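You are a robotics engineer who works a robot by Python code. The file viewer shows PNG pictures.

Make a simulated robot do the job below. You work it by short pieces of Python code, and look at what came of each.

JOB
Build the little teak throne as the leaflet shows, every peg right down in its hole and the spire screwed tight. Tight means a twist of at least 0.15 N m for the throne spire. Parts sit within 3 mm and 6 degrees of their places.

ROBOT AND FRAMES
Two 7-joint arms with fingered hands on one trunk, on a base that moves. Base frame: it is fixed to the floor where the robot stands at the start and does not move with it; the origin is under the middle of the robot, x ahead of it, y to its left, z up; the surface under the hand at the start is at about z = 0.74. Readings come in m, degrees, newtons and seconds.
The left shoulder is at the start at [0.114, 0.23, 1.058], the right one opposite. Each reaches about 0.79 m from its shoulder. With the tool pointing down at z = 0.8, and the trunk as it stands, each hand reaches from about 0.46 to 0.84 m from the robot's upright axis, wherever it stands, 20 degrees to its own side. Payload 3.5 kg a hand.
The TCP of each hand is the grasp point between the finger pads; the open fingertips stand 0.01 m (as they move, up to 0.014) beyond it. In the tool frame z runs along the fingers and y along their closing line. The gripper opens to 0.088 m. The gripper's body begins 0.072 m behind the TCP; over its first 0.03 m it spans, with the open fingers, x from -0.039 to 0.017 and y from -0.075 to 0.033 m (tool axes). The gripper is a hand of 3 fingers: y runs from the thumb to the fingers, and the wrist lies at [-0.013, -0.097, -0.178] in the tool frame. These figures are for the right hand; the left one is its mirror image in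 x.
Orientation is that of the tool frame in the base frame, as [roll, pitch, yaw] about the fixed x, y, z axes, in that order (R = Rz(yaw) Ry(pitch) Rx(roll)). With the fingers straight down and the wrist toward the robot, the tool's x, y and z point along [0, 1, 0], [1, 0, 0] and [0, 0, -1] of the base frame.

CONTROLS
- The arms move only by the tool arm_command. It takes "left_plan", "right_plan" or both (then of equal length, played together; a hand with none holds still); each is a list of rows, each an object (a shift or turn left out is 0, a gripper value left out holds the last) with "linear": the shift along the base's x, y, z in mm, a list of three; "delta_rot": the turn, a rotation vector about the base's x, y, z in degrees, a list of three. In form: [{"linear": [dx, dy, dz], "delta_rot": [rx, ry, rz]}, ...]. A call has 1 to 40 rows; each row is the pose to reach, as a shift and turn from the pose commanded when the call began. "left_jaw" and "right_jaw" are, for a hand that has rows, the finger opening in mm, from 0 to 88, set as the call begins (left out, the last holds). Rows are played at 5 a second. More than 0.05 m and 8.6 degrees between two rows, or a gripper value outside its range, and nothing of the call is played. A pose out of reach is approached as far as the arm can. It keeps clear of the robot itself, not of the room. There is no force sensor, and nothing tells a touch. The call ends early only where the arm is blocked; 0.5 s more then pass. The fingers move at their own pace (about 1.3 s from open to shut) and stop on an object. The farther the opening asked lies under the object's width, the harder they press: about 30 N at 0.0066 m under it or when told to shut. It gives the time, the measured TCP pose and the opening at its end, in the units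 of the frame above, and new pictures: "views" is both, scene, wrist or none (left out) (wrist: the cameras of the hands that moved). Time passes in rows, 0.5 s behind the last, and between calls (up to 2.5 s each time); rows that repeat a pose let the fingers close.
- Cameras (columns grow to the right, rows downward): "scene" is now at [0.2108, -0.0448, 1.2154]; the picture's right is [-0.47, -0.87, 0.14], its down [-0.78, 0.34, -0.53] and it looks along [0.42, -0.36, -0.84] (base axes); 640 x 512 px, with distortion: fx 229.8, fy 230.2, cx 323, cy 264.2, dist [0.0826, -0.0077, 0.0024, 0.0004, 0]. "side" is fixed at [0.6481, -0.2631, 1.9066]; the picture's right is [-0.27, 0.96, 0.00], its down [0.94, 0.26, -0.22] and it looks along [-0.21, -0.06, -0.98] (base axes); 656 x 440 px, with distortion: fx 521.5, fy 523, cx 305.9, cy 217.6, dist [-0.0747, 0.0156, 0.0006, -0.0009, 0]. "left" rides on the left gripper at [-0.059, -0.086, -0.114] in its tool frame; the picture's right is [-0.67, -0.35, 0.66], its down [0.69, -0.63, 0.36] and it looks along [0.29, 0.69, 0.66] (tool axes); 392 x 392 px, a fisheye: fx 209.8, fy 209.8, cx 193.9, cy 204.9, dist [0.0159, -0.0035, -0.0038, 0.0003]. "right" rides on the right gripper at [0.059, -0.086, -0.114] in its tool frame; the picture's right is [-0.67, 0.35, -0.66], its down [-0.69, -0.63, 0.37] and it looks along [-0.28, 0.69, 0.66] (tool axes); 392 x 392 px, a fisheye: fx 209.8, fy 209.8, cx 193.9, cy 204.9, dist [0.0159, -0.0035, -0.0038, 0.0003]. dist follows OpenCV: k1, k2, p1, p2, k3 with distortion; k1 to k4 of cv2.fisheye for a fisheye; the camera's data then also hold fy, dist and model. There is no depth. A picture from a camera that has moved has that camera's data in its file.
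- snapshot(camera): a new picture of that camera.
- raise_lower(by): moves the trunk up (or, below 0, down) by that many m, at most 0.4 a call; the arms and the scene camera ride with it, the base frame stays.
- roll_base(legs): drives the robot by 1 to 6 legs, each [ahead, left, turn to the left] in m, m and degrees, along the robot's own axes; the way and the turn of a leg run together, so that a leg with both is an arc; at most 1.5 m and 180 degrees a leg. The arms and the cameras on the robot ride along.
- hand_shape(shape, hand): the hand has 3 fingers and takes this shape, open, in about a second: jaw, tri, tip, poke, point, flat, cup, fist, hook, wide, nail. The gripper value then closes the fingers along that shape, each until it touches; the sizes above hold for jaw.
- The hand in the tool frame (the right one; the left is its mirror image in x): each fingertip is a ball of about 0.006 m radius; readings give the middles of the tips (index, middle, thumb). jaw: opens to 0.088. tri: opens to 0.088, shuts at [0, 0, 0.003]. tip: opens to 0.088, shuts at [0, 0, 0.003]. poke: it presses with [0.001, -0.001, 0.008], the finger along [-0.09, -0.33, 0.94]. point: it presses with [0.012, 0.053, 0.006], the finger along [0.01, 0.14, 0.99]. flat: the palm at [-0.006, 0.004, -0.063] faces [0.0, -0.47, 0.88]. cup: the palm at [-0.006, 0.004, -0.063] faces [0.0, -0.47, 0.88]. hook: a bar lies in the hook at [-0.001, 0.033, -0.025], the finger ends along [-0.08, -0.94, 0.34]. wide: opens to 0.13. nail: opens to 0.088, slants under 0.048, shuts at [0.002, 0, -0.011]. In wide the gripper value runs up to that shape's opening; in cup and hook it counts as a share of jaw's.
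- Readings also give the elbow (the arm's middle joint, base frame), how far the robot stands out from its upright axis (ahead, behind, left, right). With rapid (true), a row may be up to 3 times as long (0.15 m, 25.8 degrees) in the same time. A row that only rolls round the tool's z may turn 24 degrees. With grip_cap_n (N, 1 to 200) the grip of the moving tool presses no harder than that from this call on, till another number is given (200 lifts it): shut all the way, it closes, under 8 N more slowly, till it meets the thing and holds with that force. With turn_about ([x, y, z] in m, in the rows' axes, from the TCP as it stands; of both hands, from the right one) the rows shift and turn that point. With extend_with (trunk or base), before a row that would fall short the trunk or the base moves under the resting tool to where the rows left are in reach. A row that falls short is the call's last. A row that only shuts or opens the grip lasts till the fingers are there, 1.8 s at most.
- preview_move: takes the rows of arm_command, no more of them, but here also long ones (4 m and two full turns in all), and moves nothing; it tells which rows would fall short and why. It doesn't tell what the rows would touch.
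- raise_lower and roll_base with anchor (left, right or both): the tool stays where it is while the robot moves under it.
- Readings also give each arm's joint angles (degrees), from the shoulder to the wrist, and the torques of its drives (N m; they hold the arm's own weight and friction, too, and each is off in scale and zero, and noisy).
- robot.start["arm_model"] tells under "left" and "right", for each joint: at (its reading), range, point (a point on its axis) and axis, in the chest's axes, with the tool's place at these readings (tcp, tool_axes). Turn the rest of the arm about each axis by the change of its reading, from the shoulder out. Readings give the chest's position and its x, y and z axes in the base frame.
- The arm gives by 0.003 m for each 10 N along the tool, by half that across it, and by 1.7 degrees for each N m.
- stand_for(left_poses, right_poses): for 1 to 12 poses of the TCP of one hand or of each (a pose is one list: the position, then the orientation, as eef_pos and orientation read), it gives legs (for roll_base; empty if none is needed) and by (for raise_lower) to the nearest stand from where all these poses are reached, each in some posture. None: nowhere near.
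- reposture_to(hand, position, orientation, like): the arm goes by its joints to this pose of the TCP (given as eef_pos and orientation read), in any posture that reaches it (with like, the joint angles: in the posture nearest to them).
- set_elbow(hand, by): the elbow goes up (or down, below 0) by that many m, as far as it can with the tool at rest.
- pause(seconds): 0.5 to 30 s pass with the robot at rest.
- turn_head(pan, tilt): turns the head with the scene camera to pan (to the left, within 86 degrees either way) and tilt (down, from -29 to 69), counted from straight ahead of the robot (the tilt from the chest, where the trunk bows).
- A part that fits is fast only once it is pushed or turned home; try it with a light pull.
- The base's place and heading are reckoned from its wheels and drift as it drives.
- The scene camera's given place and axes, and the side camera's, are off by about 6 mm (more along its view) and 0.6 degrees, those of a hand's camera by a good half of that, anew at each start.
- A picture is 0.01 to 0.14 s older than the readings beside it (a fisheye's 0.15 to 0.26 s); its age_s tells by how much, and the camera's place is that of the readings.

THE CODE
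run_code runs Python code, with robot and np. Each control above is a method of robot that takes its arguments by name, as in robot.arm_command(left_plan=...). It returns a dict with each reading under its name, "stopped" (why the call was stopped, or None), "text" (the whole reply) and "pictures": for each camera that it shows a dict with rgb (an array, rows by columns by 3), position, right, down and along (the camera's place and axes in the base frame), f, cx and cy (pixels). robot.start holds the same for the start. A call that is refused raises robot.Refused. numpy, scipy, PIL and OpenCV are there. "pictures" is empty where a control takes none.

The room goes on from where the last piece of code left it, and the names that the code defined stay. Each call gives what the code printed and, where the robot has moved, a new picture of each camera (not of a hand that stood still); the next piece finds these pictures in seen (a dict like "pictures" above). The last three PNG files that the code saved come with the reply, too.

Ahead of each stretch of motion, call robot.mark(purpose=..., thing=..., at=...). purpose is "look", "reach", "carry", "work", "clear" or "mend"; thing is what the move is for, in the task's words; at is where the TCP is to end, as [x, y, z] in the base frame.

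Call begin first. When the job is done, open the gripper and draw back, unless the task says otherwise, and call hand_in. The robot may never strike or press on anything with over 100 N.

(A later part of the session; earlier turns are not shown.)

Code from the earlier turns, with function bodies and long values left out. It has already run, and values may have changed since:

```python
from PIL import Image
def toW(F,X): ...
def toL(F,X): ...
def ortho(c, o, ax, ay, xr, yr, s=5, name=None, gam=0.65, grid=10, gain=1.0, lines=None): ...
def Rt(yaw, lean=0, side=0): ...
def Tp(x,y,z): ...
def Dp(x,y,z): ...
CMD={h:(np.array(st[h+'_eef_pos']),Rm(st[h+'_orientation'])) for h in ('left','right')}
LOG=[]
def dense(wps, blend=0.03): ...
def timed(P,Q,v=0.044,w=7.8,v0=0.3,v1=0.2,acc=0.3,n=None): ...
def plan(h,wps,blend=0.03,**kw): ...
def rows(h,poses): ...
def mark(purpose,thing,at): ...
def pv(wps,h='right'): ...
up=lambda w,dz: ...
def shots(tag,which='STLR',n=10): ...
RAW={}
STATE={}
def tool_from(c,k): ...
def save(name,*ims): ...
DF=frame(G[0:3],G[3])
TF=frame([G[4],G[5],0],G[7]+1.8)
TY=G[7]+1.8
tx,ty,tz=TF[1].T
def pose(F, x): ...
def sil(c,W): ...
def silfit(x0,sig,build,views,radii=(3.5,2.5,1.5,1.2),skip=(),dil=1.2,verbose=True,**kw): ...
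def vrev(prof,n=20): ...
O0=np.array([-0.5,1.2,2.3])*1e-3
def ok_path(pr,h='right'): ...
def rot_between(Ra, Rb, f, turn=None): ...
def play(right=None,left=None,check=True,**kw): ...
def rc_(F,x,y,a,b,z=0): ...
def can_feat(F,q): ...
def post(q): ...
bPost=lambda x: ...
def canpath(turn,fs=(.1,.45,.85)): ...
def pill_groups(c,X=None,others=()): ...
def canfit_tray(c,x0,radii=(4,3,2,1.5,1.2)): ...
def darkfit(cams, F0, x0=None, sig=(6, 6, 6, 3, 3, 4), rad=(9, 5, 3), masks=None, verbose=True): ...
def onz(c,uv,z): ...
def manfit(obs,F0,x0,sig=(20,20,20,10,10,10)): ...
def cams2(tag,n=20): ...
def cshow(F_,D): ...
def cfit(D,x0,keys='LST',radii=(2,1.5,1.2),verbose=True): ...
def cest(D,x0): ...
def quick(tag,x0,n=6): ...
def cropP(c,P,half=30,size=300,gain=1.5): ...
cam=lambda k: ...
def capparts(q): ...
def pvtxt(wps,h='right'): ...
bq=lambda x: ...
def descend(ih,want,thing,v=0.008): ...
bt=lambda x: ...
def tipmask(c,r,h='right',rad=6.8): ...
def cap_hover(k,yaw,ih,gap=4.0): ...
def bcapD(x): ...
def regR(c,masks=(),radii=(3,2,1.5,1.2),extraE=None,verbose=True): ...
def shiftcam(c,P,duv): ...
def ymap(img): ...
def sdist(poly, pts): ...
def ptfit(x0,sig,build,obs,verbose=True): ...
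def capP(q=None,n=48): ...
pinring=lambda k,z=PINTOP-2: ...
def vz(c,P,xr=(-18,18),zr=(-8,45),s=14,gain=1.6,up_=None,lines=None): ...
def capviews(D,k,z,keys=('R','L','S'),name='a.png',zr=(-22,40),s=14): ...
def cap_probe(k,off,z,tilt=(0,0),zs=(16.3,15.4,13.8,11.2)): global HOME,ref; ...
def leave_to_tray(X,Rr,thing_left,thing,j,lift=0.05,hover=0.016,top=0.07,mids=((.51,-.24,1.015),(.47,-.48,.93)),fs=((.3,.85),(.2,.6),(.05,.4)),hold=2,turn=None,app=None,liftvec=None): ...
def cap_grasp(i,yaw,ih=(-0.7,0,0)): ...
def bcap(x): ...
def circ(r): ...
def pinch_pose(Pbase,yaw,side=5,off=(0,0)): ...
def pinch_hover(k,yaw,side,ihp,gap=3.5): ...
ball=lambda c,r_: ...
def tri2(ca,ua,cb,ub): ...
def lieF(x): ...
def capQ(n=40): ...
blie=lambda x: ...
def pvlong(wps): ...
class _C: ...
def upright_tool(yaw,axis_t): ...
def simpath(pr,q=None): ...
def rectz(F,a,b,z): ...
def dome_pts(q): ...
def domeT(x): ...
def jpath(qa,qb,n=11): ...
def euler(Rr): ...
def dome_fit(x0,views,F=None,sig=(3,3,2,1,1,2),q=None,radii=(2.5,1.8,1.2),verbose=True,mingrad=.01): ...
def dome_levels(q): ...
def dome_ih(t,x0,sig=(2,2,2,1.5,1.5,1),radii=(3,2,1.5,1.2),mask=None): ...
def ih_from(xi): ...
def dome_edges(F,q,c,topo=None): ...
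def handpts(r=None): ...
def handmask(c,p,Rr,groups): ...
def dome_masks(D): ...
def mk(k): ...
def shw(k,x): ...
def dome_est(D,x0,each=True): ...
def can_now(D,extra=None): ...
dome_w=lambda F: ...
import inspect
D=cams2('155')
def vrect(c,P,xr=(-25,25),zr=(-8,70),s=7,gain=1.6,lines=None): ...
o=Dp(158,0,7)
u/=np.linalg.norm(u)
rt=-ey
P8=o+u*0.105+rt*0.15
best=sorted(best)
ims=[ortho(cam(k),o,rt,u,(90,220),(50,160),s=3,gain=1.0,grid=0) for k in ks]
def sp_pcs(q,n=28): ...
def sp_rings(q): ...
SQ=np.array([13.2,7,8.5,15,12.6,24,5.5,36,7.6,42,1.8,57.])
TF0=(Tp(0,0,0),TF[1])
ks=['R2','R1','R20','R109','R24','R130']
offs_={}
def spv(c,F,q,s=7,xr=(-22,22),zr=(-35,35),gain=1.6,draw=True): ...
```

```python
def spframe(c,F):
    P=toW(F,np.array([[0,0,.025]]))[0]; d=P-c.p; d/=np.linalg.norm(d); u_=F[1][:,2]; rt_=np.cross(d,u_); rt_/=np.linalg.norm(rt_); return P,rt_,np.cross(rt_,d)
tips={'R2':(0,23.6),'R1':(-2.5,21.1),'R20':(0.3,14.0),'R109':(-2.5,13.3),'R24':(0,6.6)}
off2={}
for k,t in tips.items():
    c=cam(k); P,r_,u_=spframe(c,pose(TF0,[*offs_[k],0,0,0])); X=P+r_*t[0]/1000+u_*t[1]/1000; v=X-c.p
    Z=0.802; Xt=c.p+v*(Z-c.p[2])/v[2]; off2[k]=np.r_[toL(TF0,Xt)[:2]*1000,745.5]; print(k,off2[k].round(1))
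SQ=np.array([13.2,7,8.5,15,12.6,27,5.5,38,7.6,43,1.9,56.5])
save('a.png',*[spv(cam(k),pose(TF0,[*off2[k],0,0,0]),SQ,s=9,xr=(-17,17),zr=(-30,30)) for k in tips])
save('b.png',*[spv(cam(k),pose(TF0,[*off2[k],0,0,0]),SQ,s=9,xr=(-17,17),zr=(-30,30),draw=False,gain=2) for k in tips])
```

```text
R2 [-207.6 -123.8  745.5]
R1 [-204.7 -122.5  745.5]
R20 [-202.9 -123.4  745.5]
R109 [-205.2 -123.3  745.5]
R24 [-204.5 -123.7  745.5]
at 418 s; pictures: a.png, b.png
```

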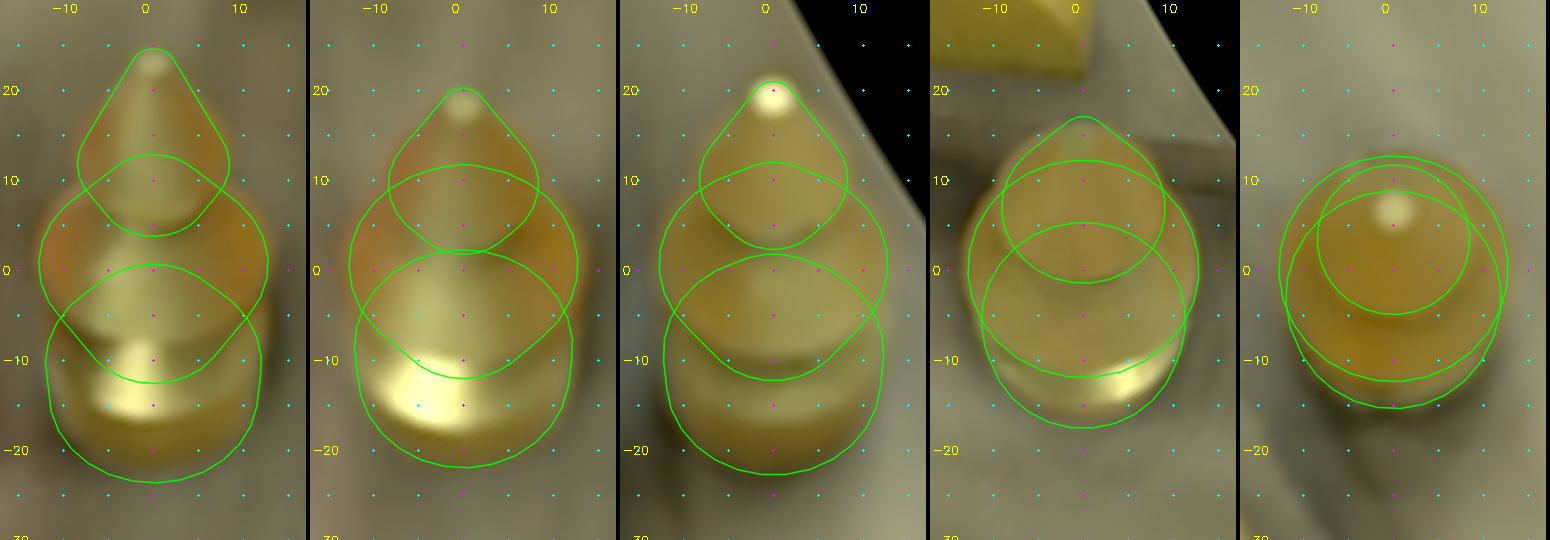

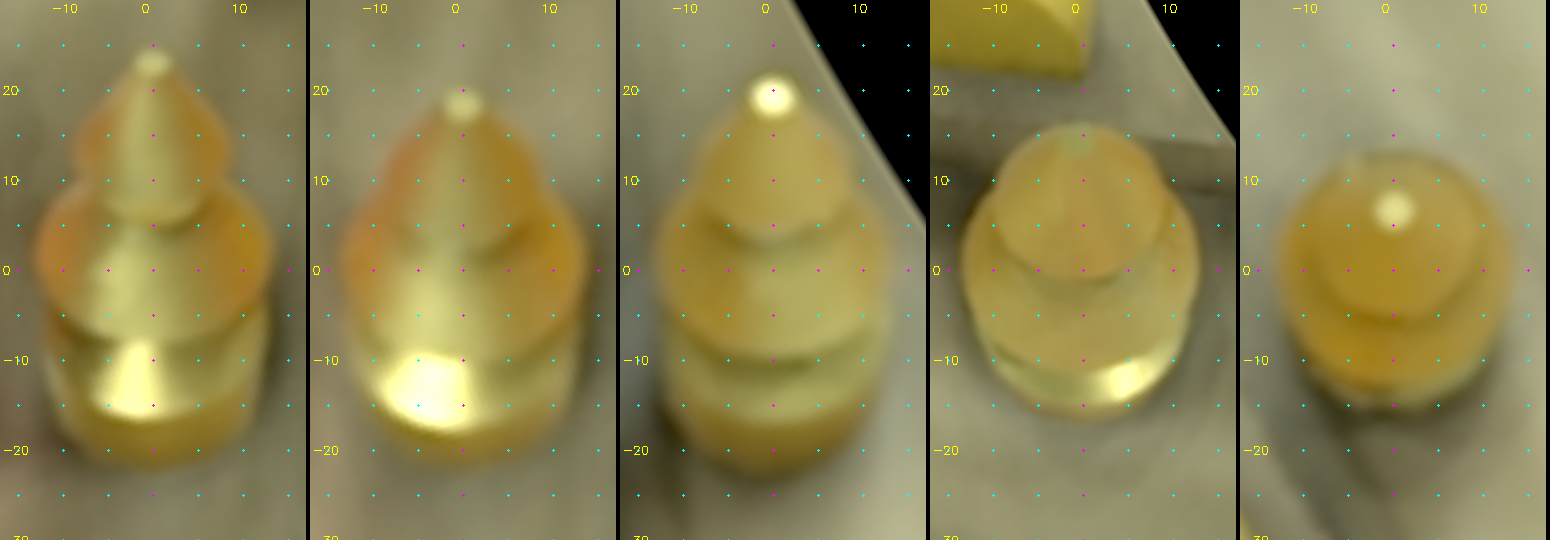

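```python
SQ=np.array([13.0,14,8.5,22,12.7,28.2,5.5,38.5,7.7,43,1.9,56.3])
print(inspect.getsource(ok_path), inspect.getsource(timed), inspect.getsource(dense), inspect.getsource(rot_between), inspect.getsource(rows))
Pst=Dp(0,0,216)
np.set_printoptions(linewidth=200)
# screw stroke simulation
pr=[(Pst,Rt(y)) for y in np.arange(-20,161,10)]
S_=simpath([(Dp(0,0,216),CMD['right'][1])]+pr)
for y,s_ in zip(np.arange(-20,161,10),S_[1:]): print(y,s_[3:6].round(3),s_[6:].round(0))
pr=[(Pst,Rt(y)) for y in np.arange(-20,-91,-10)]
S_=simpath([(Dp(0,0,216),CMD['right'][1])]+pr)
for y,s_ in zip(np.arange(-20,-91,-10),S_[1:]): print(y,s_[3:6].round(3),s_[6:].round(0))
print([ (j['range']) for j in robot.start['arm_model']['right']['joints']] if 'joints' in robot.start['arm_model']['right'] else robot.start['arm_model']['right'])
```

```text
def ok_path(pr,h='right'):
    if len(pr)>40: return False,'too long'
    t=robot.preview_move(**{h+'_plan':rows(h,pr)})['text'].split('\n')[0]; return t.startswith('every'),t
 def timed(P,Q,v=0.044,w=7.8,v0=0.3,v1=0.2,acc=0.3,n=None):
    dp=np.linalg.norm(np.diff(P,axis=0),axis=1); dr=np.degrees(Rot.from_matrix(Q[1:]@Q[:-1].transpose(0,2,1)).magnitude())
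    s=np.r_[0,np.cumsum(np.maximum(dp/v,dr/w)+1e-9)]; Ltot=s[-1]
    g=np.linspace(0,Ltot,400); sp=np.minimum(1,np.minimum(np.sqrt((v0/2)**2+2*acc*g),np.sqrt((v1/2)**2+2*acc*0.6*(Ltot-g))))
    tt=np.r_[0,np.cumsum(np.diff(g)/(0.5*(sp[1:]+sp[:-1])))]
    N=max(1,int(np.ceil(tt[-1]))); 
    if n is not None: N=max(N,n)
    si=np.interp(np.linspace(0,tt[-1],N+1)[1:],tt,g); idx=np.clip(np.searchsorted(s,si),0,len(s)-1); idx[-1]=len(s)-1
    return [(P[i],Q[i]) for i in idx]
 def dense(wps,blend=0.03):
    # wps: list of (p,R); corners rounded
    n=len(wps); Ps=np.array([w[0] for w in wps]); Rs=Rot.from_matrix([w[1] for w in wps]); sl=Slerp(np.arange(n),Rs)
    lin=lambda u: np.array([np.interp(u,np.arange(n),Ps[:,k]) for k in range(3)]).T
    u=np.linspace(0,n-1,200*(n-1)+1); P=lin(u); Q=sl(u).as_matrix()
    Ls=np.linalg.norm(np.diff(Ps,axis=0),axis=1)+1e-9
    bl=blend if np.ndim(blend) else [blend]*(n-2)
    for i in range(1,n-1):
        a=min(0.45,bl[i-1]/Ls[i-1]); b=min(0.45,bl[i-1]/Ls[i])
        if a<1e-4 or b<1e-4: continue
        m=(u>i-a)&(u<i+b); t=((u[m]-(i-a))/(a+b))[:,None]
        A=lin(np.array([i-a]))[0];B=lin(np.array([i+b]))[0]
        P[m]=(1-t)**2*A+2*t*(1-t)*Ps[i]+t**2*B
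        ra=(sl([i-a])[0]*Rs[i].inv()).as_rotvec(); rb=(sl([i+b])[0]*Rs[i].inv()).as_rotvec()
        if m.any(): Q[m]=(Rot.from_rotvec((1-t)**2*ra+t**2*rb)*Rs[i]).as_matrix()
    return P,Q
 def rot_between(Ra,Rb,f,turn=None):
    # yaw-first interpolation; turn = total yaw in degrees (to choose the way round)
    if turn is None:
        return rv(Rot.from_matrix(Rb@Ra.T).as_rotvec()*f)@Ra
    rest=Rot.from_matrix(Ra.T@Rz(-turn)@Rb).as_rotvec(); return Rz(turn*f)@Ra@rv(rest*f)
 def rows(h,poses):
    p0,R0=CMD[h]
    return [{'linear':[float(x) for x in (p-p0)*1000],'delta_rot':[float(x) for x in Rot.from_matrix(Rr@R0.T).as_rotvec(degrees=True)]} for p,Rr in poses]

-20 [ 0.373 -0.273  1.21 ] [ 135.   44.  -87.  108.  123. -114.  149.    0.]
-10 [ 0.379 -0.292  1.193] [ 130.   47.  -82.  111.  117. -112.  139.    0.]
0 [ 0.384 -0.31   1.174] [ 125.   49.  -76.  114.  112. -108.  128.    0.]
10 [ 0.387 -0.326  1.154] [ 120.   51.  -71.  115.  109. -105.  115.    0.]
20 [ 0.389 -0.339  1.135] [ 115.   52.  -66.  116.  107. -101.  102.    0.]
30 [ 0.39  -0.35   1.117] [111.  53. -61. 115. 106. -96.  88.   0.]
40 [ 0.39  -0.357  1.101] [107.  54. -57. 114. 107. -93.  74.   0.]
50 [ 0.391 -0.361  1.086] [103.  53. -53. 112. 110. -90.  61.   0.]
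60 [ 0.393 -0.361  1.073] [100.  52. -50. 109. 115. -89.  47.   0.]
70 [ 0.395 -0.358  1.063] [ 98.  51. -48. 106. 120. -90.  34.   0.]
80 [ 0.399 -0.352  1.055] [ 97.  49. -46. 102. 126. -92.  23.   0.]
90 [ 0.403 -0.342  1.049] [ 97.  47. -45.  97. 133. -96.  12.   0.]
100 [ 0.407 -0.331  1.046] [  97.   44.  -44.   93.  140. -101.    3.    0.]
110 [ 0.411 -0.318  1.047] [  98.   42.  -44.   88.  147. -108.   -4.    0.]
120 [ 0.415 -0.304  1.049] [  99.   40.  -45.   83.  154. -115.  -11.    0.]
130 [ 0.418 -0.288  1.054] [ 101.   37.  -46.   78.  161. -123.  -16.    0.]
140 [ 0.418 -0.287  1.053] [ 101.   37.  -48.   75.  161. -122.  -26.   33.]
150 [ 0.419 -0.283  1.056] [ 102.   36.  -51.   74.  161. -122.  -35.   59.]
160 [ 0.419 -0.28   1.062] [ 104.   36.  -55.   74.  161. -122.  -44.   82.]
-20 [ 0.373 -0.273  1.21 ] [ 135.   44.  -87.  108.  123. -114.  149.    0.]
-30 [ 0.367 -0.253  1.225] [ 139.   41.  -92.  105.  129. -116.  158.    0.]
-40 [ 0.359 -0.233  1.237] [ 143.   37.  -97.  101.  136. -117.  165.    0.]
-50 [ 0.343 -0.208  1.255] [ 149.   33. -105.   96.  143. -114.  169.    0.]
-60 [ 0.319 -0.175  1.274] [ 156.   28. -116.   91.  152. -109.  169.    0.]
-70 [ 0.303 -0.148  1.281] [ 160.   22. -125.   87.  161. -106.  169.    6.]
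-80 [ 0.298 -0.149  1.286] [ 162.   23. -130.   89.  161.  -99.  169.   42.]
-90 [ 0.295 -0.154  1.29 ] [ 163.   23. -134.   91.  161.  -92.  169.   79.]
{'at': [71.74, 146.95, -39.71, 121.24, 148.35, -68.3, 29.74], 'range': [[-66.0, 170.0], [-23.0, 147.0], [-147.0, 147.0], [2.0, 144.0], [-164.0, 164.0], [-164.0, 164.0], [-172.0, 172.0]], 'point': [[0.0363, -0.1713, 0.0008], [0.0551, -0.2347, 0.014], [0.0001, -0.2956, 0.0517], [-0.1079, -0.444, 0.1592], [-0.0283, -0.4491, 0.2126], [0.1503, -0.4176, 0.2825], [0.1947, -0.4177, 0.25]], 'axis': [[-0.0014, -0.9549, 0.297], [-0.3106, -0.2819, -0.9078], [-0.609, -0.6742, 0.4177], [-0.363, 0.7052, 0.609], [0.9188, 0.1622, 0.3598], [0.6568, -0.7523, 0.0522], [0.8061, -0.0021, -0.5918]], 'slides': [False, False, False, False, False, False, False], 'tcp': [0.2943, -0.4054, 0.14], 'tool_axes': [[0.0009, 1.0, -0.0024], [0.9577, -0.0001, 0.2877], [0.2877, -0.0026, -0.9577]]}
at 418 s; pictures: none, as the robot has not moved
```

```python
ims=[ortho(c_,Tp(0,0,755),tx,ty,(-290,-120),(-200,-40),s=3,gain=1.3,grid=10) for c_ in [cam('R24'),cam('R2'),D['T']]]
save('a.png',*ims)
ims=[ortho(c_,Tp(0,0,762),tx,ty,(-310,140),(-200,-80),s=3.4,gain=1.3,grid=10) for c_ in [D['S'],D['T']]]
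Image.fromarray(np.vstack(ims)).save('b.png')
for y in (-35,TY,0,20):
    print(y,end=' '); pv([up(CMD['right'],.06),(np.array([.51,-.24,1.03]),Rt(y)),(np.array([.40,-.47,.93]),Rt(y)),(Tp(-205,-123.5,830),Rt(y)),(Tp(-205,-123.5,757),Rt(y))])
for k in ['2','24','109','112']: print(k,STATE[k][0]['right_joint angles'],STATE[k][0]['right_orientation'],STATE[k][0]['right_eef_pos']) if k in STATE else None
```

```text
-35 every row is in reach
-17.561886732039266 every row is in reach
0 every row is in reach
20 every row is in reach
2 [114.6, 134.8, -131.3, 115.0, 151.0, -66.9, -77.9] [179.8, -0.2, 162.6] [0.2967, -0.4506, 0.775]
24 [102.7, 141.9, -112.4, 130.5, 90.7, -103.0, 154.7] [179.9, 0.0, -17.6] [0.2436, -0.5929, 0.8309]
109 [86.7, 125.6, -115.4, 113.5, 90.6, -10.4, 15.5] [179.8, 0.0, 85.4] [0.3825, -0.5485, 0.7598]
112 [86.7, 128.0, -112.0, 116.3, 89.3, -14.4, 19.5] [179.8, 0.0, 85.4] [0.3823, -0.5393, 0.7762]
at 418 s; pictures: scene, side, a.png, b.png
```

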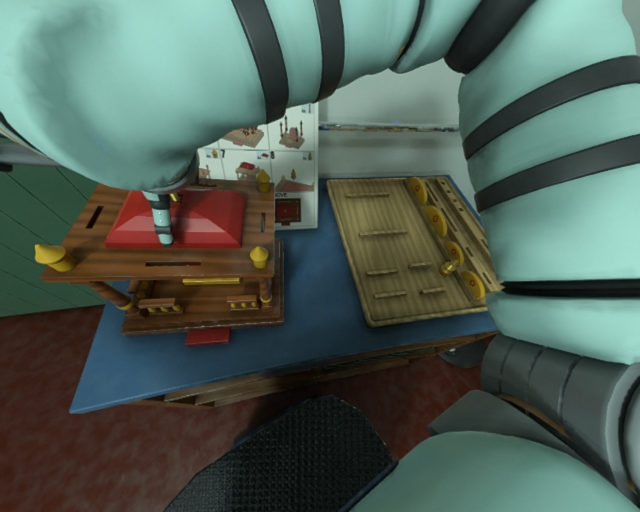

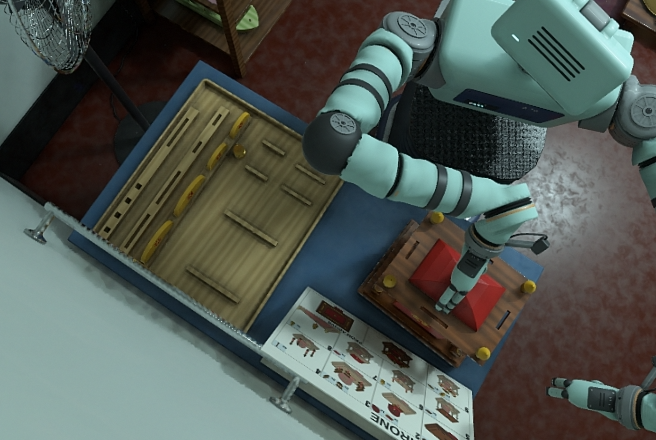

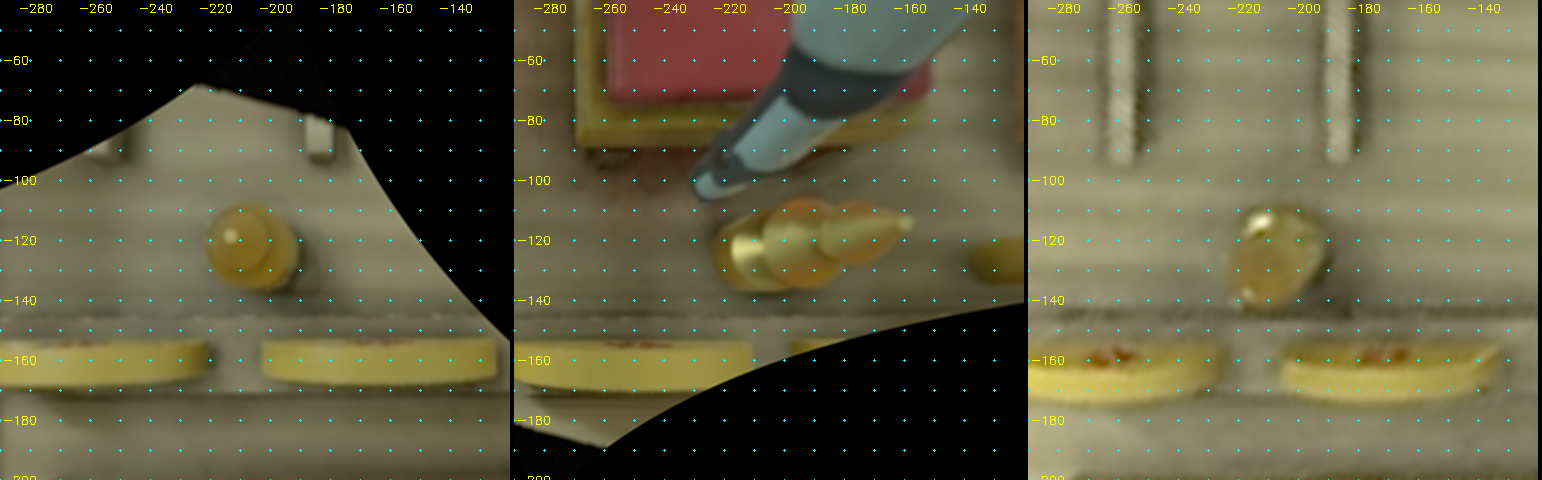

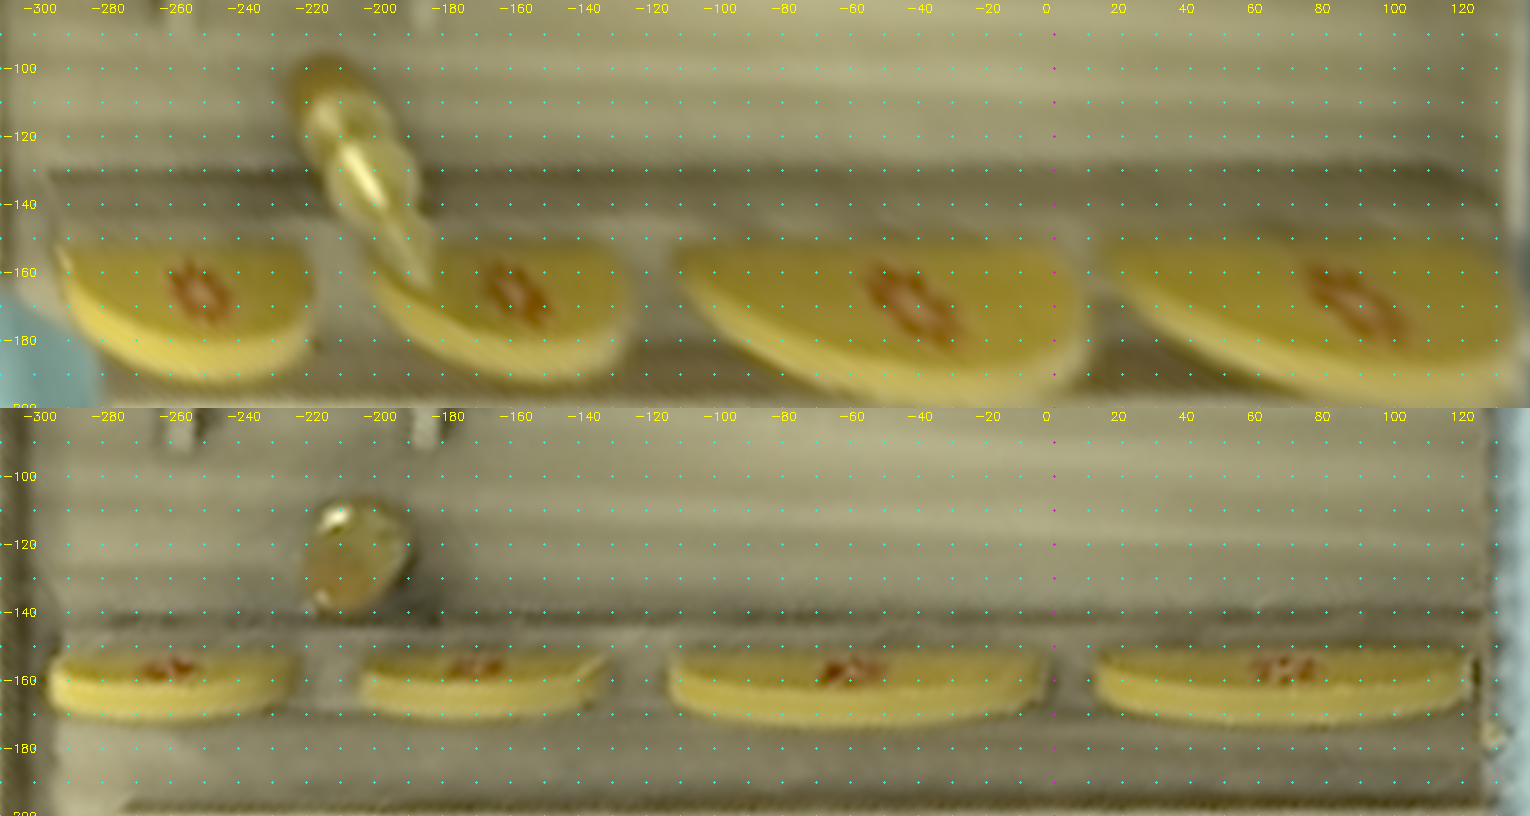

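```python
XS=Tp(-205,-123.5,757.5)
def mkpath(yaw,turn,fs=(.3,.8),mids=((.50,-.24,1.04),(.40,-.47,.93))):
    c0=CMD['right']; Rr=Rt(yaw); w0=up(c0,0.06)
    ms=[(np.array(m),rot_between(c0[1],Rr,ff,turn)) for m,ff in zip(mids,fs)]
    return timed(*dense([c0,w0]+ms+[(XS+[0,0,.11],Rr),(XS+[0,0,.06],Rr)],[.015]+[.1]*len(ms)+[.03]),v0=.5,v1=.08)
for yaw,turn in ((TY,None),(TY+12,None),(TY+180,185),(TY+168,173)):
    pr=mkpath(yaw,turn); print(yaw,len(pr),ok_path(pr[:40]))
    S_=simpath(pr+[(XS,Rt(yaw))]); 
    for s_ in S_[[len(S_)//4,len(S_)//2,3*len(S_)//4,-2,-1]]: print('  ',s_[:6].round(3),s_[6:].round(0))
```

```text
-17.561886732039266 20 (True, 'every row is in reach')
   [ 0.499 -0.176  1.033  0.293 -0.44   1.181] [ 127.   79.  -78.  125.  119. -109.  133.    0.]
   [ 0.442 -0.373  0.976  0.101 -0.52   1.133] [111. 121. -80. 135. 106. -83.  88.   0.]
   [ 0.322 -0.507  0.879  0.014 -0.465  1.2  ] [ 70. 144. -85. 133.  91. -28.  44.  33.]
   [ 0.304 -0.515  0.817  0.04  -0.455  1.224] [ 53. 144. -91. 135.  10.  -9. 111.   0.]
   [ 0.304 -0.515  0.758  0.046 -0.493  1.172] [  69.  134. -110.  131.    2.  -18.  115.    0.]
-5.561886732039266 20 (True, 'every row is in reach')
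   [ 0.499 -0.176  1.033  0.291 -0.444  1.177] [ 126.   80.  -77.  125.  118. -107.  129.    0.]
   [ 0.442 -0.373  0.976  0.092 -0.518  1.134] [109. 123. -78. 134. 108. -76.  77.   0.]
   [ 0.322 -0.507  0.879  0.022 -0.461  1.208] [ 65. 144. -85. 129. 116. -20.   7.  30.]
   [ 0.304 -0.515  0.817  0.028 -0.46   1.213] [ 60. 144. -96. 130. 161.  -4. -54.   0.]
   [ 0.304 -0.515  0.758  0.042 -0.494  1.17 ] [  71.  134. -112.  127.  154.    5.  -59.    0.]
162.43811326796074 30 (False, 'right hand would fall short: row 16, 17, 18, 19, 20, 21, 22, 23, 24, 25, 26, 27, 28, 29, 30 (row 16: joint 5 at its end (1 is at the shoulder); short by 0.015 m and 5.0 degrees; another posture of the arm reaches the last pose; with extend_with the robot looks for a place from which the rows are in reach)')
   [ 0.498 -0.19   1.033  0.261 -0.486  1.129] [103.  89. -55. 121. 121. -83.  67.   0.]
   [ 0.446 -0.364  0.981  0.192 -0.528  1.04 ] [  38.   90.    2.   97.  161. -110.  -17.   33.]
   [ 0.353 -0.492  0.9    0.126 -0.524  1.119] [ -63.  105.   67.  100.  161. -118.  -96.   70.]
   [ 0.304 -0.515  0.817  0.139 -0.523  1.116] [ -63.  108.   55.   96.  161. -122. -119.    0.]
   [ 0.304 -0.515  0.758  0.177 -0.513  1.115] [ -63.  116.   41.   92.  155. -102. -134.    0.]
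150.43811326796074 28 (False, 'right hand would fall short: row 16, 17, 18, 19, 20, 21, 22, 23, 24, 25, 26, 27, 28 (row 16: joint 5 at its end (1 is at the shoulder); short by 0.025 m and 8.0 degrees; another posture of the arm reaches the last pose; with extend_with the robot looks for a place from which the rows are in reach)')
   [ 0.496 -0.204  1.032  0.248 -0.492  1.129] [102.  92. -55. 120. 122. -82.  62.   0.]
   [ 0.445 -0.367  0.98   0.148 -0.521  1.121] [ 167.  114. -143.  105.  161.  -90.  -32.   22.]
   [ 0.358 -0.49   0.903  0.152 -0.521  1.121] [ 145.  112. -144.   97.  161. -112.  -92.   63.]
   [ 0.304 -0.515  0.817  0.13  -0.526  1.105] [ 137.  116. -144.   98.  160. -123. -110.    0.]
   [ 0.304 -0.515  0.758  0.174 -0.519  1.117] [ 120.  106. -144.   96.  155.  -99. -128.    0.]
at 418 s; pictures: scene, side
```

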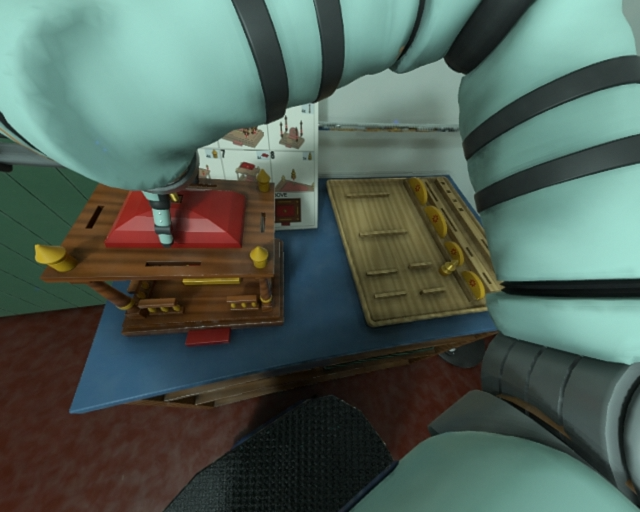

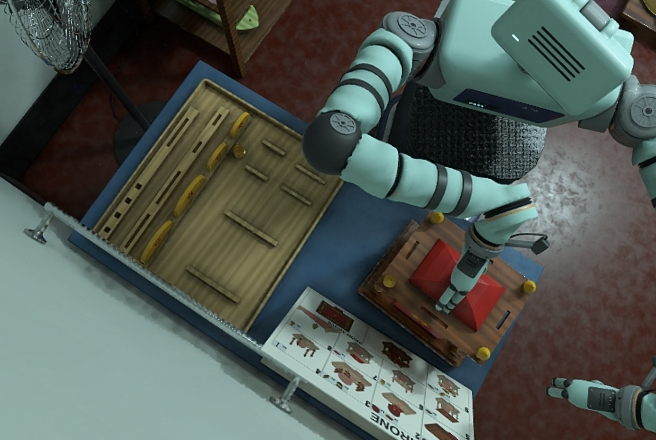

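```python
def mkpath(yaw,turn=None,fs=(.3,.8,1.),mids=((.51,-.24,1.035),(.47,-.48,.93),(.385,-.535,.835))):
    c0=CMD['right']; Rr=Rt(yaw); w0=up(c0,0.065)
    ms=[(np.array(m),rot_between(c0[1],Rr,ff,turn)) for m,ff in zip(mids,fs)]
    return timed(*dense([c0,w0]+ms+[(XS+[0,0,.062],Rr)],[.015]+[.1]*(len(ms)-1)+[.04]),v0=.5,v1=.08)
for yaw in (TY-15,TY,TY+12,TY+22):
    pr=mkpath(yaw); print(yaw,len(pr),ok_path(pr[:40]))
    S_=simpath(pr+[(XS,Rt(yaw))]); 
    for s_ in S_[[len(S_)//4,len(S_)//2,3*len(S_)//4,-2,-1]]: print('  ',s_[:6].round(3),s_[6:].round(0))
for r_,c_ in LOG:
    p_=np.array(r_['right_eef_pos'])
    if p_[0]<0.42 and p_[1]<-.4: print(r_['time'],p_,r_['right_orientation'],r_['right_joint angles'],r_['right_elbow'])
```

```text
-32.56188673203927 21 (True, 'every row is in reach')
   [ 0.507 -0.172  1.032  0.301 -0.431  1.185] [ 128.   77.  -80.  123.  119. -110.  137.    0.]
   [ 0.479 -0.418  0.956  0.128 -0.52   1.133] [108. 116. -83. 126. 100. -83.  93.   0.]
   [ 0.37  -0.529  0.834  0.02  -0.502  1.132] [  97.  137. -107.  129.   70.  -49.   78.    0.]
   [ 0.304 -0.515  0.819  0.024 -0.46   1.211] [ 62. 144. -94. 139.  40. -27. 103.   0.]
   [ 0.304 -0.515  0.758  0.04  -0.497  1.162] [  75.  134. -114.  135.   22.  -34.  116.    0.]
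-17.561886732039266 21 (True, 'every row is in reach')
   [ 0.507 -0.172  1.032  0.299 -0.436  1.18 ] [ 126.   78.  -78.  124.  118. -108.  132.    0.]
   [ 0.479 -0.418  0.956  0.116 -0.52   1.134] [105. 118. -82. 124. 101. -73.  77.   0.]
   [ 0.37  -0.529  0.834  0.014 -0.499  1.135] [  96.  138. -107.  126.   81.  -36.   48.    0.]
   [ 0.304 -0.515  0.819  0.044 -0.454  1.227] [ 52. 144. -90. 134.   5.  -8. 117.   2.]
   [ 0.304 -0.515  0.758  0.051 -0.493  1.176] [  65.  134. -108.  131.   -2.  -18.  121.    0.]
-5.561886732039266 21 (True, 'every row is in reach')
   [ 0.507 -0.172  1.032  0.298 -0.439  1.176] [ 125.   79.  -77.  124.  117. -107.  129.    0.]
   [ 0.479 -0.418  0.956  0.109 -0.519  1.136] [102. 120. -80. 123. 104. -67.  64.   0.]
   [ 0.37  -0.529  0.834  0.014 -0.499  1.134] [  96.  138. -108.  122.  100.  -32.   17.    0.]
   [ 0.304 -0.515  0.819  0.025 -0.46   1.212] [ 60. 144. -96. 130. 152.  -4. -45.   0.]
   [ 0.304 -0.515  0.758  0.046 -0.493  1.172] [  68.  134. -111.  127.  146.    6.  -50.    0.]
4.438113267960734 21 (True, 'every row is in reach')
   [ 0.507 -0.172  1.032  0.296 -0.442  1.173] [ 124.   79.  -75.  124.  116. -106.  126.    0.]
   [ 0.479 -0.418  0.956  0.105 -0.518  1.137] [100. 121. -79. 121. 108. -62.  52.   0.]
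   [ 0.37  -0.529  0.834  0.015 -0.502  1.127] [  99.  138. -110.  118.  118.  -34.   -7.    0.]
   [ 0.304 -0.515  0.819  0.006 -0.468  1.189] [  72.  144. -103.  127.  151.  -16.  -49.    0.]
   [ 0.304 -0.515  0.758  0.025 -0.496  1.153] [  82.  136. -120.  123.  147.   -7.  -57.    0.]
4.5 [ 0.2981 -0.4491  0.8143] [179.8, -0.2, 162.5] [112.9, 137.9, -121.8, 117.2, 153.3, -74.5, -69.9] [0.011, -0.5102, 1.0981]
6.0 [ 0.2967 -0.4506  0.775 ] [179.8, -0.2, 162.6] [114.6, 134.8, -131.3, 115.0, 151.0, -66.9, -77.9] [0.0265, -0.5191, 1.0977]
7.3 [ 0.2967 -0.4506  0.7751] [179.8, -0.2, 162.5] [114.6, 134.8, -131.2, 115.0, 151.0, -66.9, -77.8] [0.0265, -0.5191, 1.0977]
25.5 [ 0.2929 -0.664   0.8885] [-180.0, 0.1, -17.8] [126.6, 137.7, -115.4, 109.5, 98.3, -118.6, 142.2] [0.0248, -0.5197, 1.0769]
27.0 [ 0.3006 -0.6683  0.853 ] [-180.0, 0.1, -17.7] [122.3, 134.2, -120.3, 107.8, 93.3, -107.5, 141.6] [0.0363, -0.5195, 1.0861]
28.9 [ 0.3015 -0.6678  0.851 ] [179.9, 0.1, -17.8] [122.3, 134.2, -120.3, 107.7, 93.2, -107.4, 141.6] [0.0363, -0.5195, 1.0861]
50.3 [ 0.3185 -0.6117  0.8268] [-179.9, 0.1, -17.6] [98.2, 125.8, -107.4, 117.0, 95.7, -99.7, 155.4] [0.0714, -0.5219, 1.1283]
51.7 [ 0.3218 -0.6142  0.8106] [-180.0, 0.2, -17.6] [96.7, 123.6, -109.4, 115.8, 93.1, -95.8, 155.9] [0.0819, -0.5215, 1.1285]
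53.2 [ 0.322  -0.6141  0.8109] [-180.0, 0.1, -17.6] [96.7, 123.7, -109.4, 115.8, 93.2, -95.8, 155.9] [0.0819, -0.5215, 1.1285]
69.7 [ 0.2436 -0.5929  0.8309] [179.9, 0.0, -17.6] [102.7, 141.9, -112.4, 130.5, 90.7, -103.0, 154.7] [-0.0073, -0.4972, 1.1197]
71.3 [ 0.2435 -0.5938  0.8065] [179.9, 0.0, -17.6] [98.6, 138.4, -115.2, 129.4, 85.7, -96.0, 156.3] [0.0046, -0.5017, 1.1267]
72.6 [ 0.2436 -0.5938  0.8066] [179.9, 0.0, -17.6] [98.6, 138.5, -115.2, 129.5, 85.7, -96.0, 156.3] [0.0046, -0.5017, 1.1267]
305.9 [ 0.3893 -0.5445  0.7753] [-180.0, -0.1, 72.5] [105.4, 129.7, -124.8, 118.4, 64.9, -29.2, 56.8] [0.0516, -0.5192, 1.1118]
307.3 [ 0.3876 -0.544   0.7601] [-180.0, -0.1, 72.5] [103.6, 127.5, -127.0, 117.3, 57.4, -25.4, 62.8] [0.0582, -0.5217, 1.1145]
308.8 [ 0.3876 -0.5438  0.7602] [-180.0, -0.1, 72.5] [103.6, 127.5, -126.9, 117.4, 57.4, -25.5, 62.8] [0.0582, -0.5217, 1.1145]
310.4 [ 0.3876 -0.5439  0.7602] [-180.0, -0.1, 72.5] [103.6, 127.5, -126.9, 117.4, 57.4, -25.4, 62.8] [0.0582, -0.5217, 1.1145]
311.8 [ 0.3825 -0.5485  0.7598] [179.8, 0.0, 85.4] [86.7, 125.6, -115.4, 113.5, 90.6, -10.4, 15.5] [0.0708, -0.5169, 1.1344]
313.5 [ 0.3824 -0.5484  0.7599] [179.8, 0.0, 85.4] [86.7, 125.7, -115.4, 113.5, 90.4, -10.5, 15.7] [0.0708, -0.5169, 1.1344]
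314.6 [ 0.3846 -0.5407  0.7642] [179.8, 0.0, 85.4] [87.0, 126.1, -114.5, 115.1, 84.5, -12.0, 22.7] [0.0714, -0.5199, 1.1364]
315.7 [ 0.3823 -0.5393  0.7762] [179.8, 0.0, 85.4] [86.7, 128.0, -112.0, 116.3, 89.3, -14.4, 19.5] [0.0604, -0.5131, 1.1398]
333.1 [ 0.3853 -0.6632  0.7766] [-179.8, 0.1, 75.4] [105.8, 124.0, -130.5, 89.7, 134.3, -22.3, -20.3] [0.0776, -0.5244, 1.1114]
334.4 [ 0.385 -0.662  0.76 ] [-179.8, 0.1, 75.4] [109.1, 122.4, -136.5, 88.6, 138.1, -19.2, -25.2] [0.0847, -0.525, 1.1105]
335.7 [ 0.3851 -0.6618  0.7602] [-179.8, 0.1, 75.4] [109.1, 122.4, -136.4, 88.7, 138.0, -19.2, -25.2] [0.0847, -0.525, 1.1105]
336.8 [ 0.3824 -0.6629  0.7655] [-179.8, 0.1, 75.4] [107.7, 123.1, -134.1, 88.9, 136.8, -20.5, -23.5] [0.0804, -0.5244, 1.111]
339.6 [ 0.3795 -0.6669  0.8013] [-179.8, 0.0, 75.4] [102.9, 126.8, -123.3, 90.4, 132.4, -27.9, -16.1] [0.0637, -0.521, 1.1157]
342.4 [ 0.3779 -0.6695  0.7779] [179.8, -4.8, 72.3] [111.6, 125.2, -135.5, 85.9, 144.5, -25.9, -25.2] [0.0729, -0.5242, 1.1033]
344.1 [ 0.3764 -0.6716  0.7577] [179.8, -4.7, 72.3] [117.7, 124.1, -144.2, 84.1, 149.0, -23.6, -31.4] [0.0779, -0.5304, 1.0985]
345.4 [ 0.376  -0.6725  0.7594] [179.8, -4.7, 72.3] [117.0, 124.4, -143.3, 84.3, 148.5, -23.9, -30.9] [0.0756, -0.5274, 1.0987]
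346.4 [ 0.3761 -0.6689  0.7722] [179.8, -4.7, 72.3] [112.0, 125.3, -136.6, 86.3, 144.9, -25.1, -26.3] [0.0691, -0.5261, 1.104]
363.0 [ 0.199  -0.6179  0.7762] [179.9, -4.9, 114.3] [-13.3, 40.6, 73.1, 91.8, 136.8, -137.5, -9.6] [-0.0188, -0.455, 0.8475]
364.7 [ 0.1969 -0.6198  0.7595] [179.9, -5.0, 114.3] [-11.9, 39.0, 72.8, 90.7, 134.5, -137.6, -11.9] [-0.0138, -0.4518, 0.8379]
366.8 [ 0.197  -0.6198  0.7596] [179.9, -4.9, 114.3] [-11.9, 39.0, 72.8, 90.8, 134.4, -137.6, -11.9] [-0.0138, -0.4518, 0.8379]
369.7 [ 0.218  -0.6433  0.7869] [180.0, -5.1, 154.2] [-22.1, 66.4, 50.6, 68.7, 160.1, -138.9, -46.2] [0.0151, -0.5222, 0.9551]
373.0 [ 0.2107 -0.6409  0.7799] [179.7, 44.8, 116.2] [1.0, 15.1, 89.4, 116.7, 102.3, -112.1, -63.3] [0.0198, -0.3491, 0.7537]
375.1 [ 0.2094 -0.642   0.76  ] [179.6, 44.9, 116.2] [2.5, 13.3, 89.7, 114.6, 100.3, -110.8, -67.9] [0.0249, -0.3391, 0.7503]
376.6 [ 0.2094 -0.642   0.7599] [179.6, 44.9, 116.2] [2.5, 13.3, 89.7, 114.6, 100.3, -110.8, -67.9] [0.0272, -0.3383, 0.748]
377.5 [ 0.2094 -0.6413  0.7678] [179.8, 44.8, 116.2] [1.6, 13.7, 89.4, 115.6, 101.1, -110.9, -66.4] [0.0211, -0.3383, 0.7486]
at 418 s; pictures: scene, side
```

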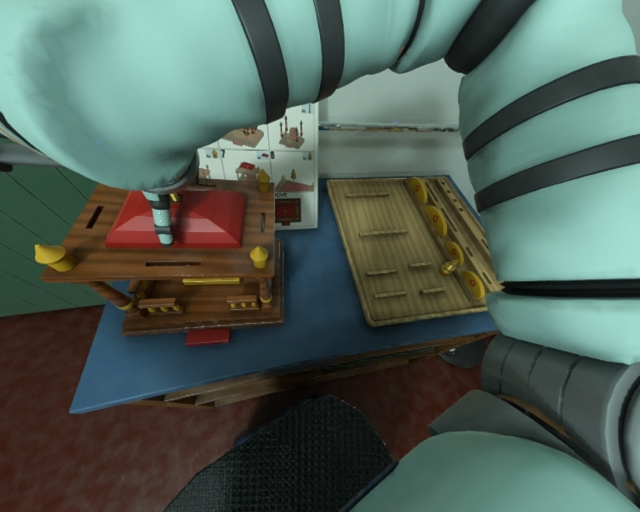

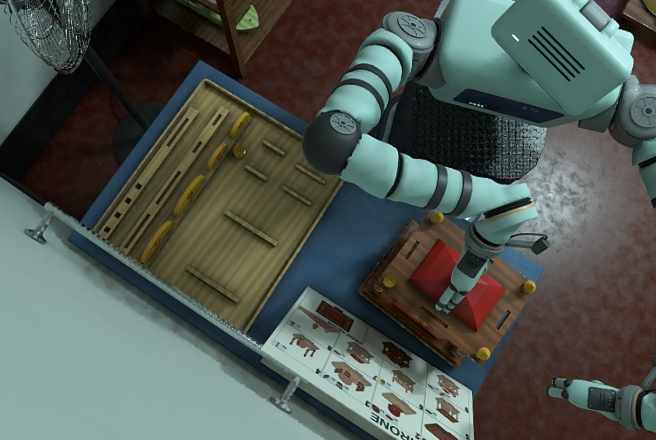

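```python
c0=CMD['right']; Rr=Rt(TY)
g=np.array(Tp(-205,-121.5,790))-O0
wps=[c0,up(c0,0.065),(np.array([.51,-.24,1.035]),rot_between(c0[1],Rr,.4)),(np.array([.46,-.46,.92]),Rr),(g+tx*.035+ty*.045+[0,0,.04],Rr),(g,Rr)]
pr=timed(*dense(wps,[.015,.1,.1,.04]),v0=.5,v1=.08); print(len(pr),ok_path(pr))
S_=simpath(pr)
for s_ in S_: print((toL(DF,s_[:3])*1000).round(0),(toL(TF,s_[:3])*1000).round(0),s_[3:6].round(3),s_[6:].round(0))
```

```text
21 (True, 'every row is in reach')
[  1.   1. 198.] [-171.  417.  979.] [ 0.378 -0.295  1.194] [ 131.   47.  -86.  115.  114. -108.  157.    0.]
[  1.   1. 228.] [-171.  417. 1008.] [ 0.369 -0.296  1.208] [ 134.   48.  -84.  113.  118. -109.  155.    0.]
[ 13. -24. 247.] [-161.  391. 1028.] [ 0.358 -0.322  1.213] [ 134.   54.  -83.  114.  120. -111.  151.    0.]
[ 31. -62. 249.] [-147.  351. 1029.] [ 0.344 -0.361  1.205] [ 132.   61.  -82.  118.  120. -110.  146.    0.]
[  49. -100.  250.] [-132.  312. 1031.] [ 0.327 -0.397  1.195] [ 130.   69.  -80.  121.  119. -110.  140.    0.]
[  67. -139.  251.] [-118.  271. 1032.] [ 0.304 -0.43   1.182] [ 127.   77.  -79.  123.  118. -109.  133.    0.]
[  83. -178.  248.] [-106.  231. 1028.] [ 0.278 -0.458  1.17 ] [ 124.   84.  -77.  125.  117. -107.  126.    0.]
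[  97. -218.  239.] [ -96.  190. 1020.] [ 0.248 -0.482  1.157] [ 120.   92.  -76.  126.  114. -103.  117.    0.]
[ 108. -256.  226.] [ -89.  151. 1007.] [ 0.215 -0.5    1.147] [116.  99. -75. 127. 111. -98. 108.   0.]
[ 116. -294.  209.] [-84. 112. 990.] [ 0.181 -0.512  1.14 ] [111. 106. -76. 128. 107. -91.  99.   0.]
[ 122. -331.  190.] [-81.  75. 971.] [ 0.15  -0.518  1.136] [108. 112. -78. 129. 103. -84.  91.   0.]
[ 128. -369.  170.] [-79.  37. 950.] [ 0.121 -0.52   1.135] [105. 118. -81. 128.  99. -76.  82.   0.]
[ 127. -404.  147.] [-83.   2. 928.] [ 0.094 -0.518  1.134] [102. 123. -85. 128.  95. -68.  74.   0.]
[ 117. -437.  121.] [-96. -30. 902.] [ 0.067 -0.515  1.135] [100. 128. -90. 129.  91. -59.  67.   0.]
[  95. -459.   94.] [-120.  -50.  875.] [ 0.041 -0.508  1.136] [ 98. 133. -96. 132.  84. -52.  65.   0.]
[  69. -478.   67.] [-148.  -66.  848.] [ 0.017 -0.5    1.136] [  96.  138. -103.  135.   76.  -45.   64.    0.]
[  49. -496.   46.] [-170.  -82.  826.] [-0.    -0.492  1.135] [  96.  141. -109.  136.   69.  -39.   62.    0.]
[  35. -513.   29.] [-185.  -98.  810.] [-0.012 -0.487  1.134] [  95.  143. -114.  135.   65.  -34.   59.    0.]
[  26. -527.   18.] [-195. -111.  798.] [-0.015 -0.483  1.139] [  93.  144. -116.  134.   60.  -29.   58.    0.]
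[  21. -536.   10.] [-202. -119.  791.] [-0.015 -0.482  1.144] [  91.  144. -117.  133.   57.  -25.   59.    0.]
[  18. -539.    7.] [-204. -122.  788.] [-0.015 -0.481  1.145] [  90.  144. -118.  133.   55.  -23.   59.    0.]
at 418 s; pictures: scene, side
```

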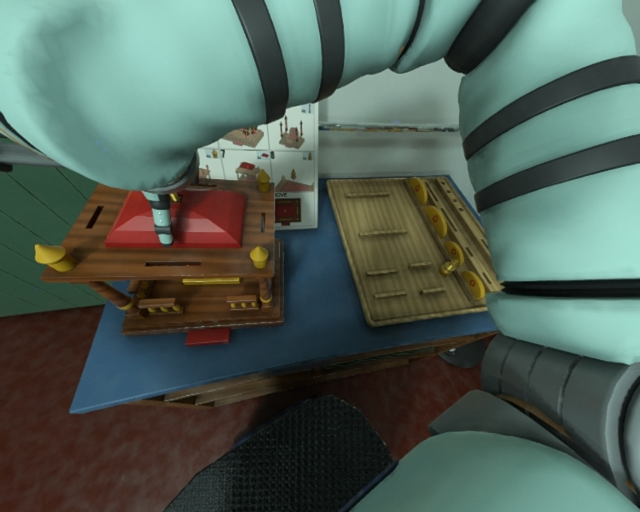

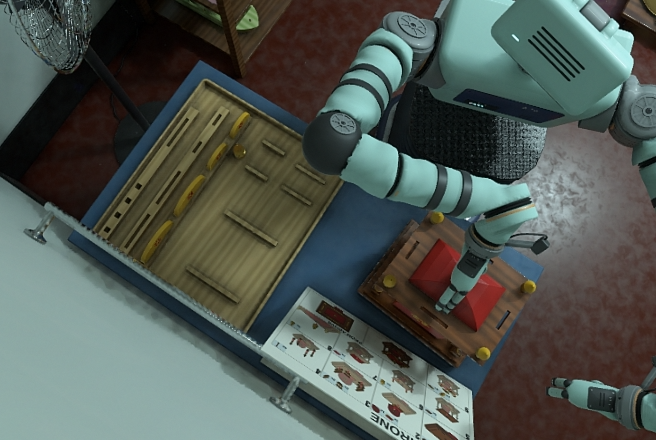

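```python
mark('reach','spire',g+O0); r=play(right=pr); print(r['right_joint angles'],r['right_elbow'])
LAST=robot.hand_shape(shape='tri',hand='right'); print(LAST['right_fingertips'],LAST['right_gripper_width'])
C=shots('156','SR',15)
c=C['R']; Fs=pose(TF0,[-205,-123.5,745.5,0,0,0])
save('a.png',spv(c,Fs,SQ,s=10,xr=(-25,25),zr=(-35,35)),spv(c,Fs,SQ,s=10,xr=(-25,25),zr=(-35,35),draw=False,gain=2))
```

```text
t=422.9 right pos [ 0.3072 -0.5137  0.7879] err [2.  0.8 0.2] rot [ 0.03 -0.22 -0.04] w 98.7 tq [-0.66, 2.39, 4.36, -0.1, -0.24, 0.2, 0.03] stop None
[89.4, 144.2, -117.7, 133.7, 53.1, -23.6, 61.7] [-0.0164, -0.4841, 1.1474]
[[0.0066, 0.0463, 0.0028], [-0.0073, 0.0508, 0.0031], [0.0002, -0.05, 0.0014]] 0.0864
at 424 s; pictures: scene, right, side, a.png
```

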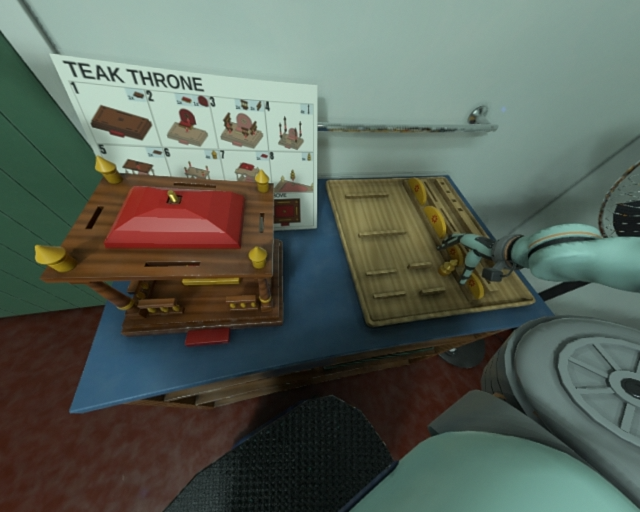

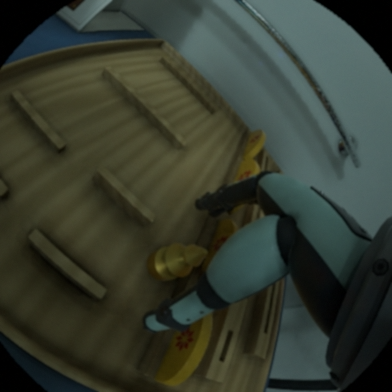

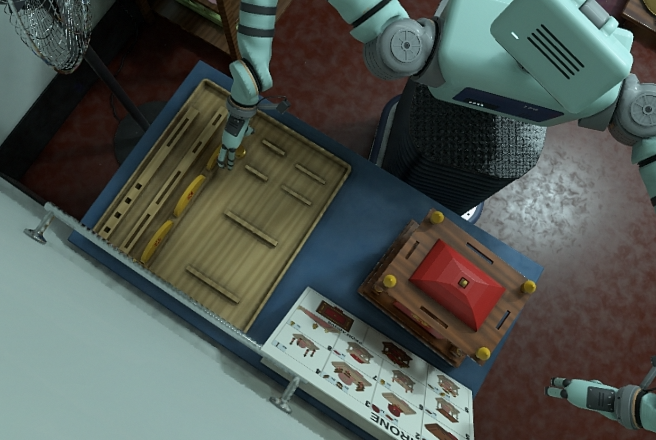

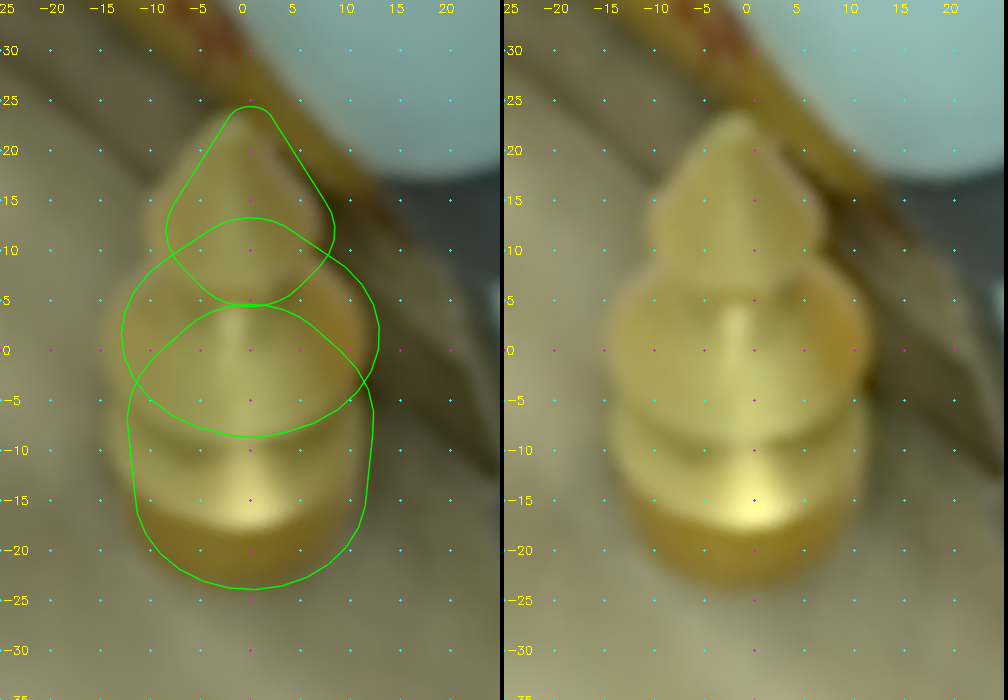

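```python
P,r_,u_=spframe(c,Fs); Xs=Fs[0]+r_*(-1.4/1000); print((toL(TF0,Xs)*1000).round(1))
p,Rr=tool_from(RAW['R156'],'R'); ih=Rr.T@(Xs-p)*1000; print('in hand',ih.round(1))
Rc=CMD['right'][1]; d=Rc@((ih-np.array([-0.3,0,12.0]))/1000); w=(CMD['right'][0]+d,Rc); mark('reach','spire',w[0]+O0)
r=play(right=plan('right',[w],v=.008,v1=.15),rj=40); print(r['right_fingertips'],r['right_joint angles'])
C=shots('157','SR',15); c=C['R']; Fs=(Xs,TF[1])
save('a.png',spv(c,Fs,SQ,s=10,xr=(-35,35),zr=(-35,35)),spv(c,Fs,SQ,s=10,xr=(-35,35),zr=(-35,35),draw=False,gain=2))
p,Rr=tool_from(RAW['R157'],'R'); print('in hand',(Rr.T@(Xs-p)*1000).round(1))
```

```text
[-204.1 -122.4  745.5]
in hand [-3.6 -0.9 40.1]
t=425.6 right pos [ 0.3033 -0.517   0.7589] err [-0.   0.4 -0.7] rot [ 0.13 -0.25 -0.04] w 38.8 tq [-0.44, 3.19, 4.04, -0.03, -0.18, 0.15, 0.0] stop None
[[0.007, 0.0266, 0.0043], [-0.0072, 0.0261, 0.0036], [-0.0004, -0.0264, 0.0025]] [90.9, 140.2, -124.7, 131.0, 35.7, -20.8, 75.6]
in hand [ 2.8  0.2 12.6]
at 426 s; pictures: scene, right, side, a.png
```

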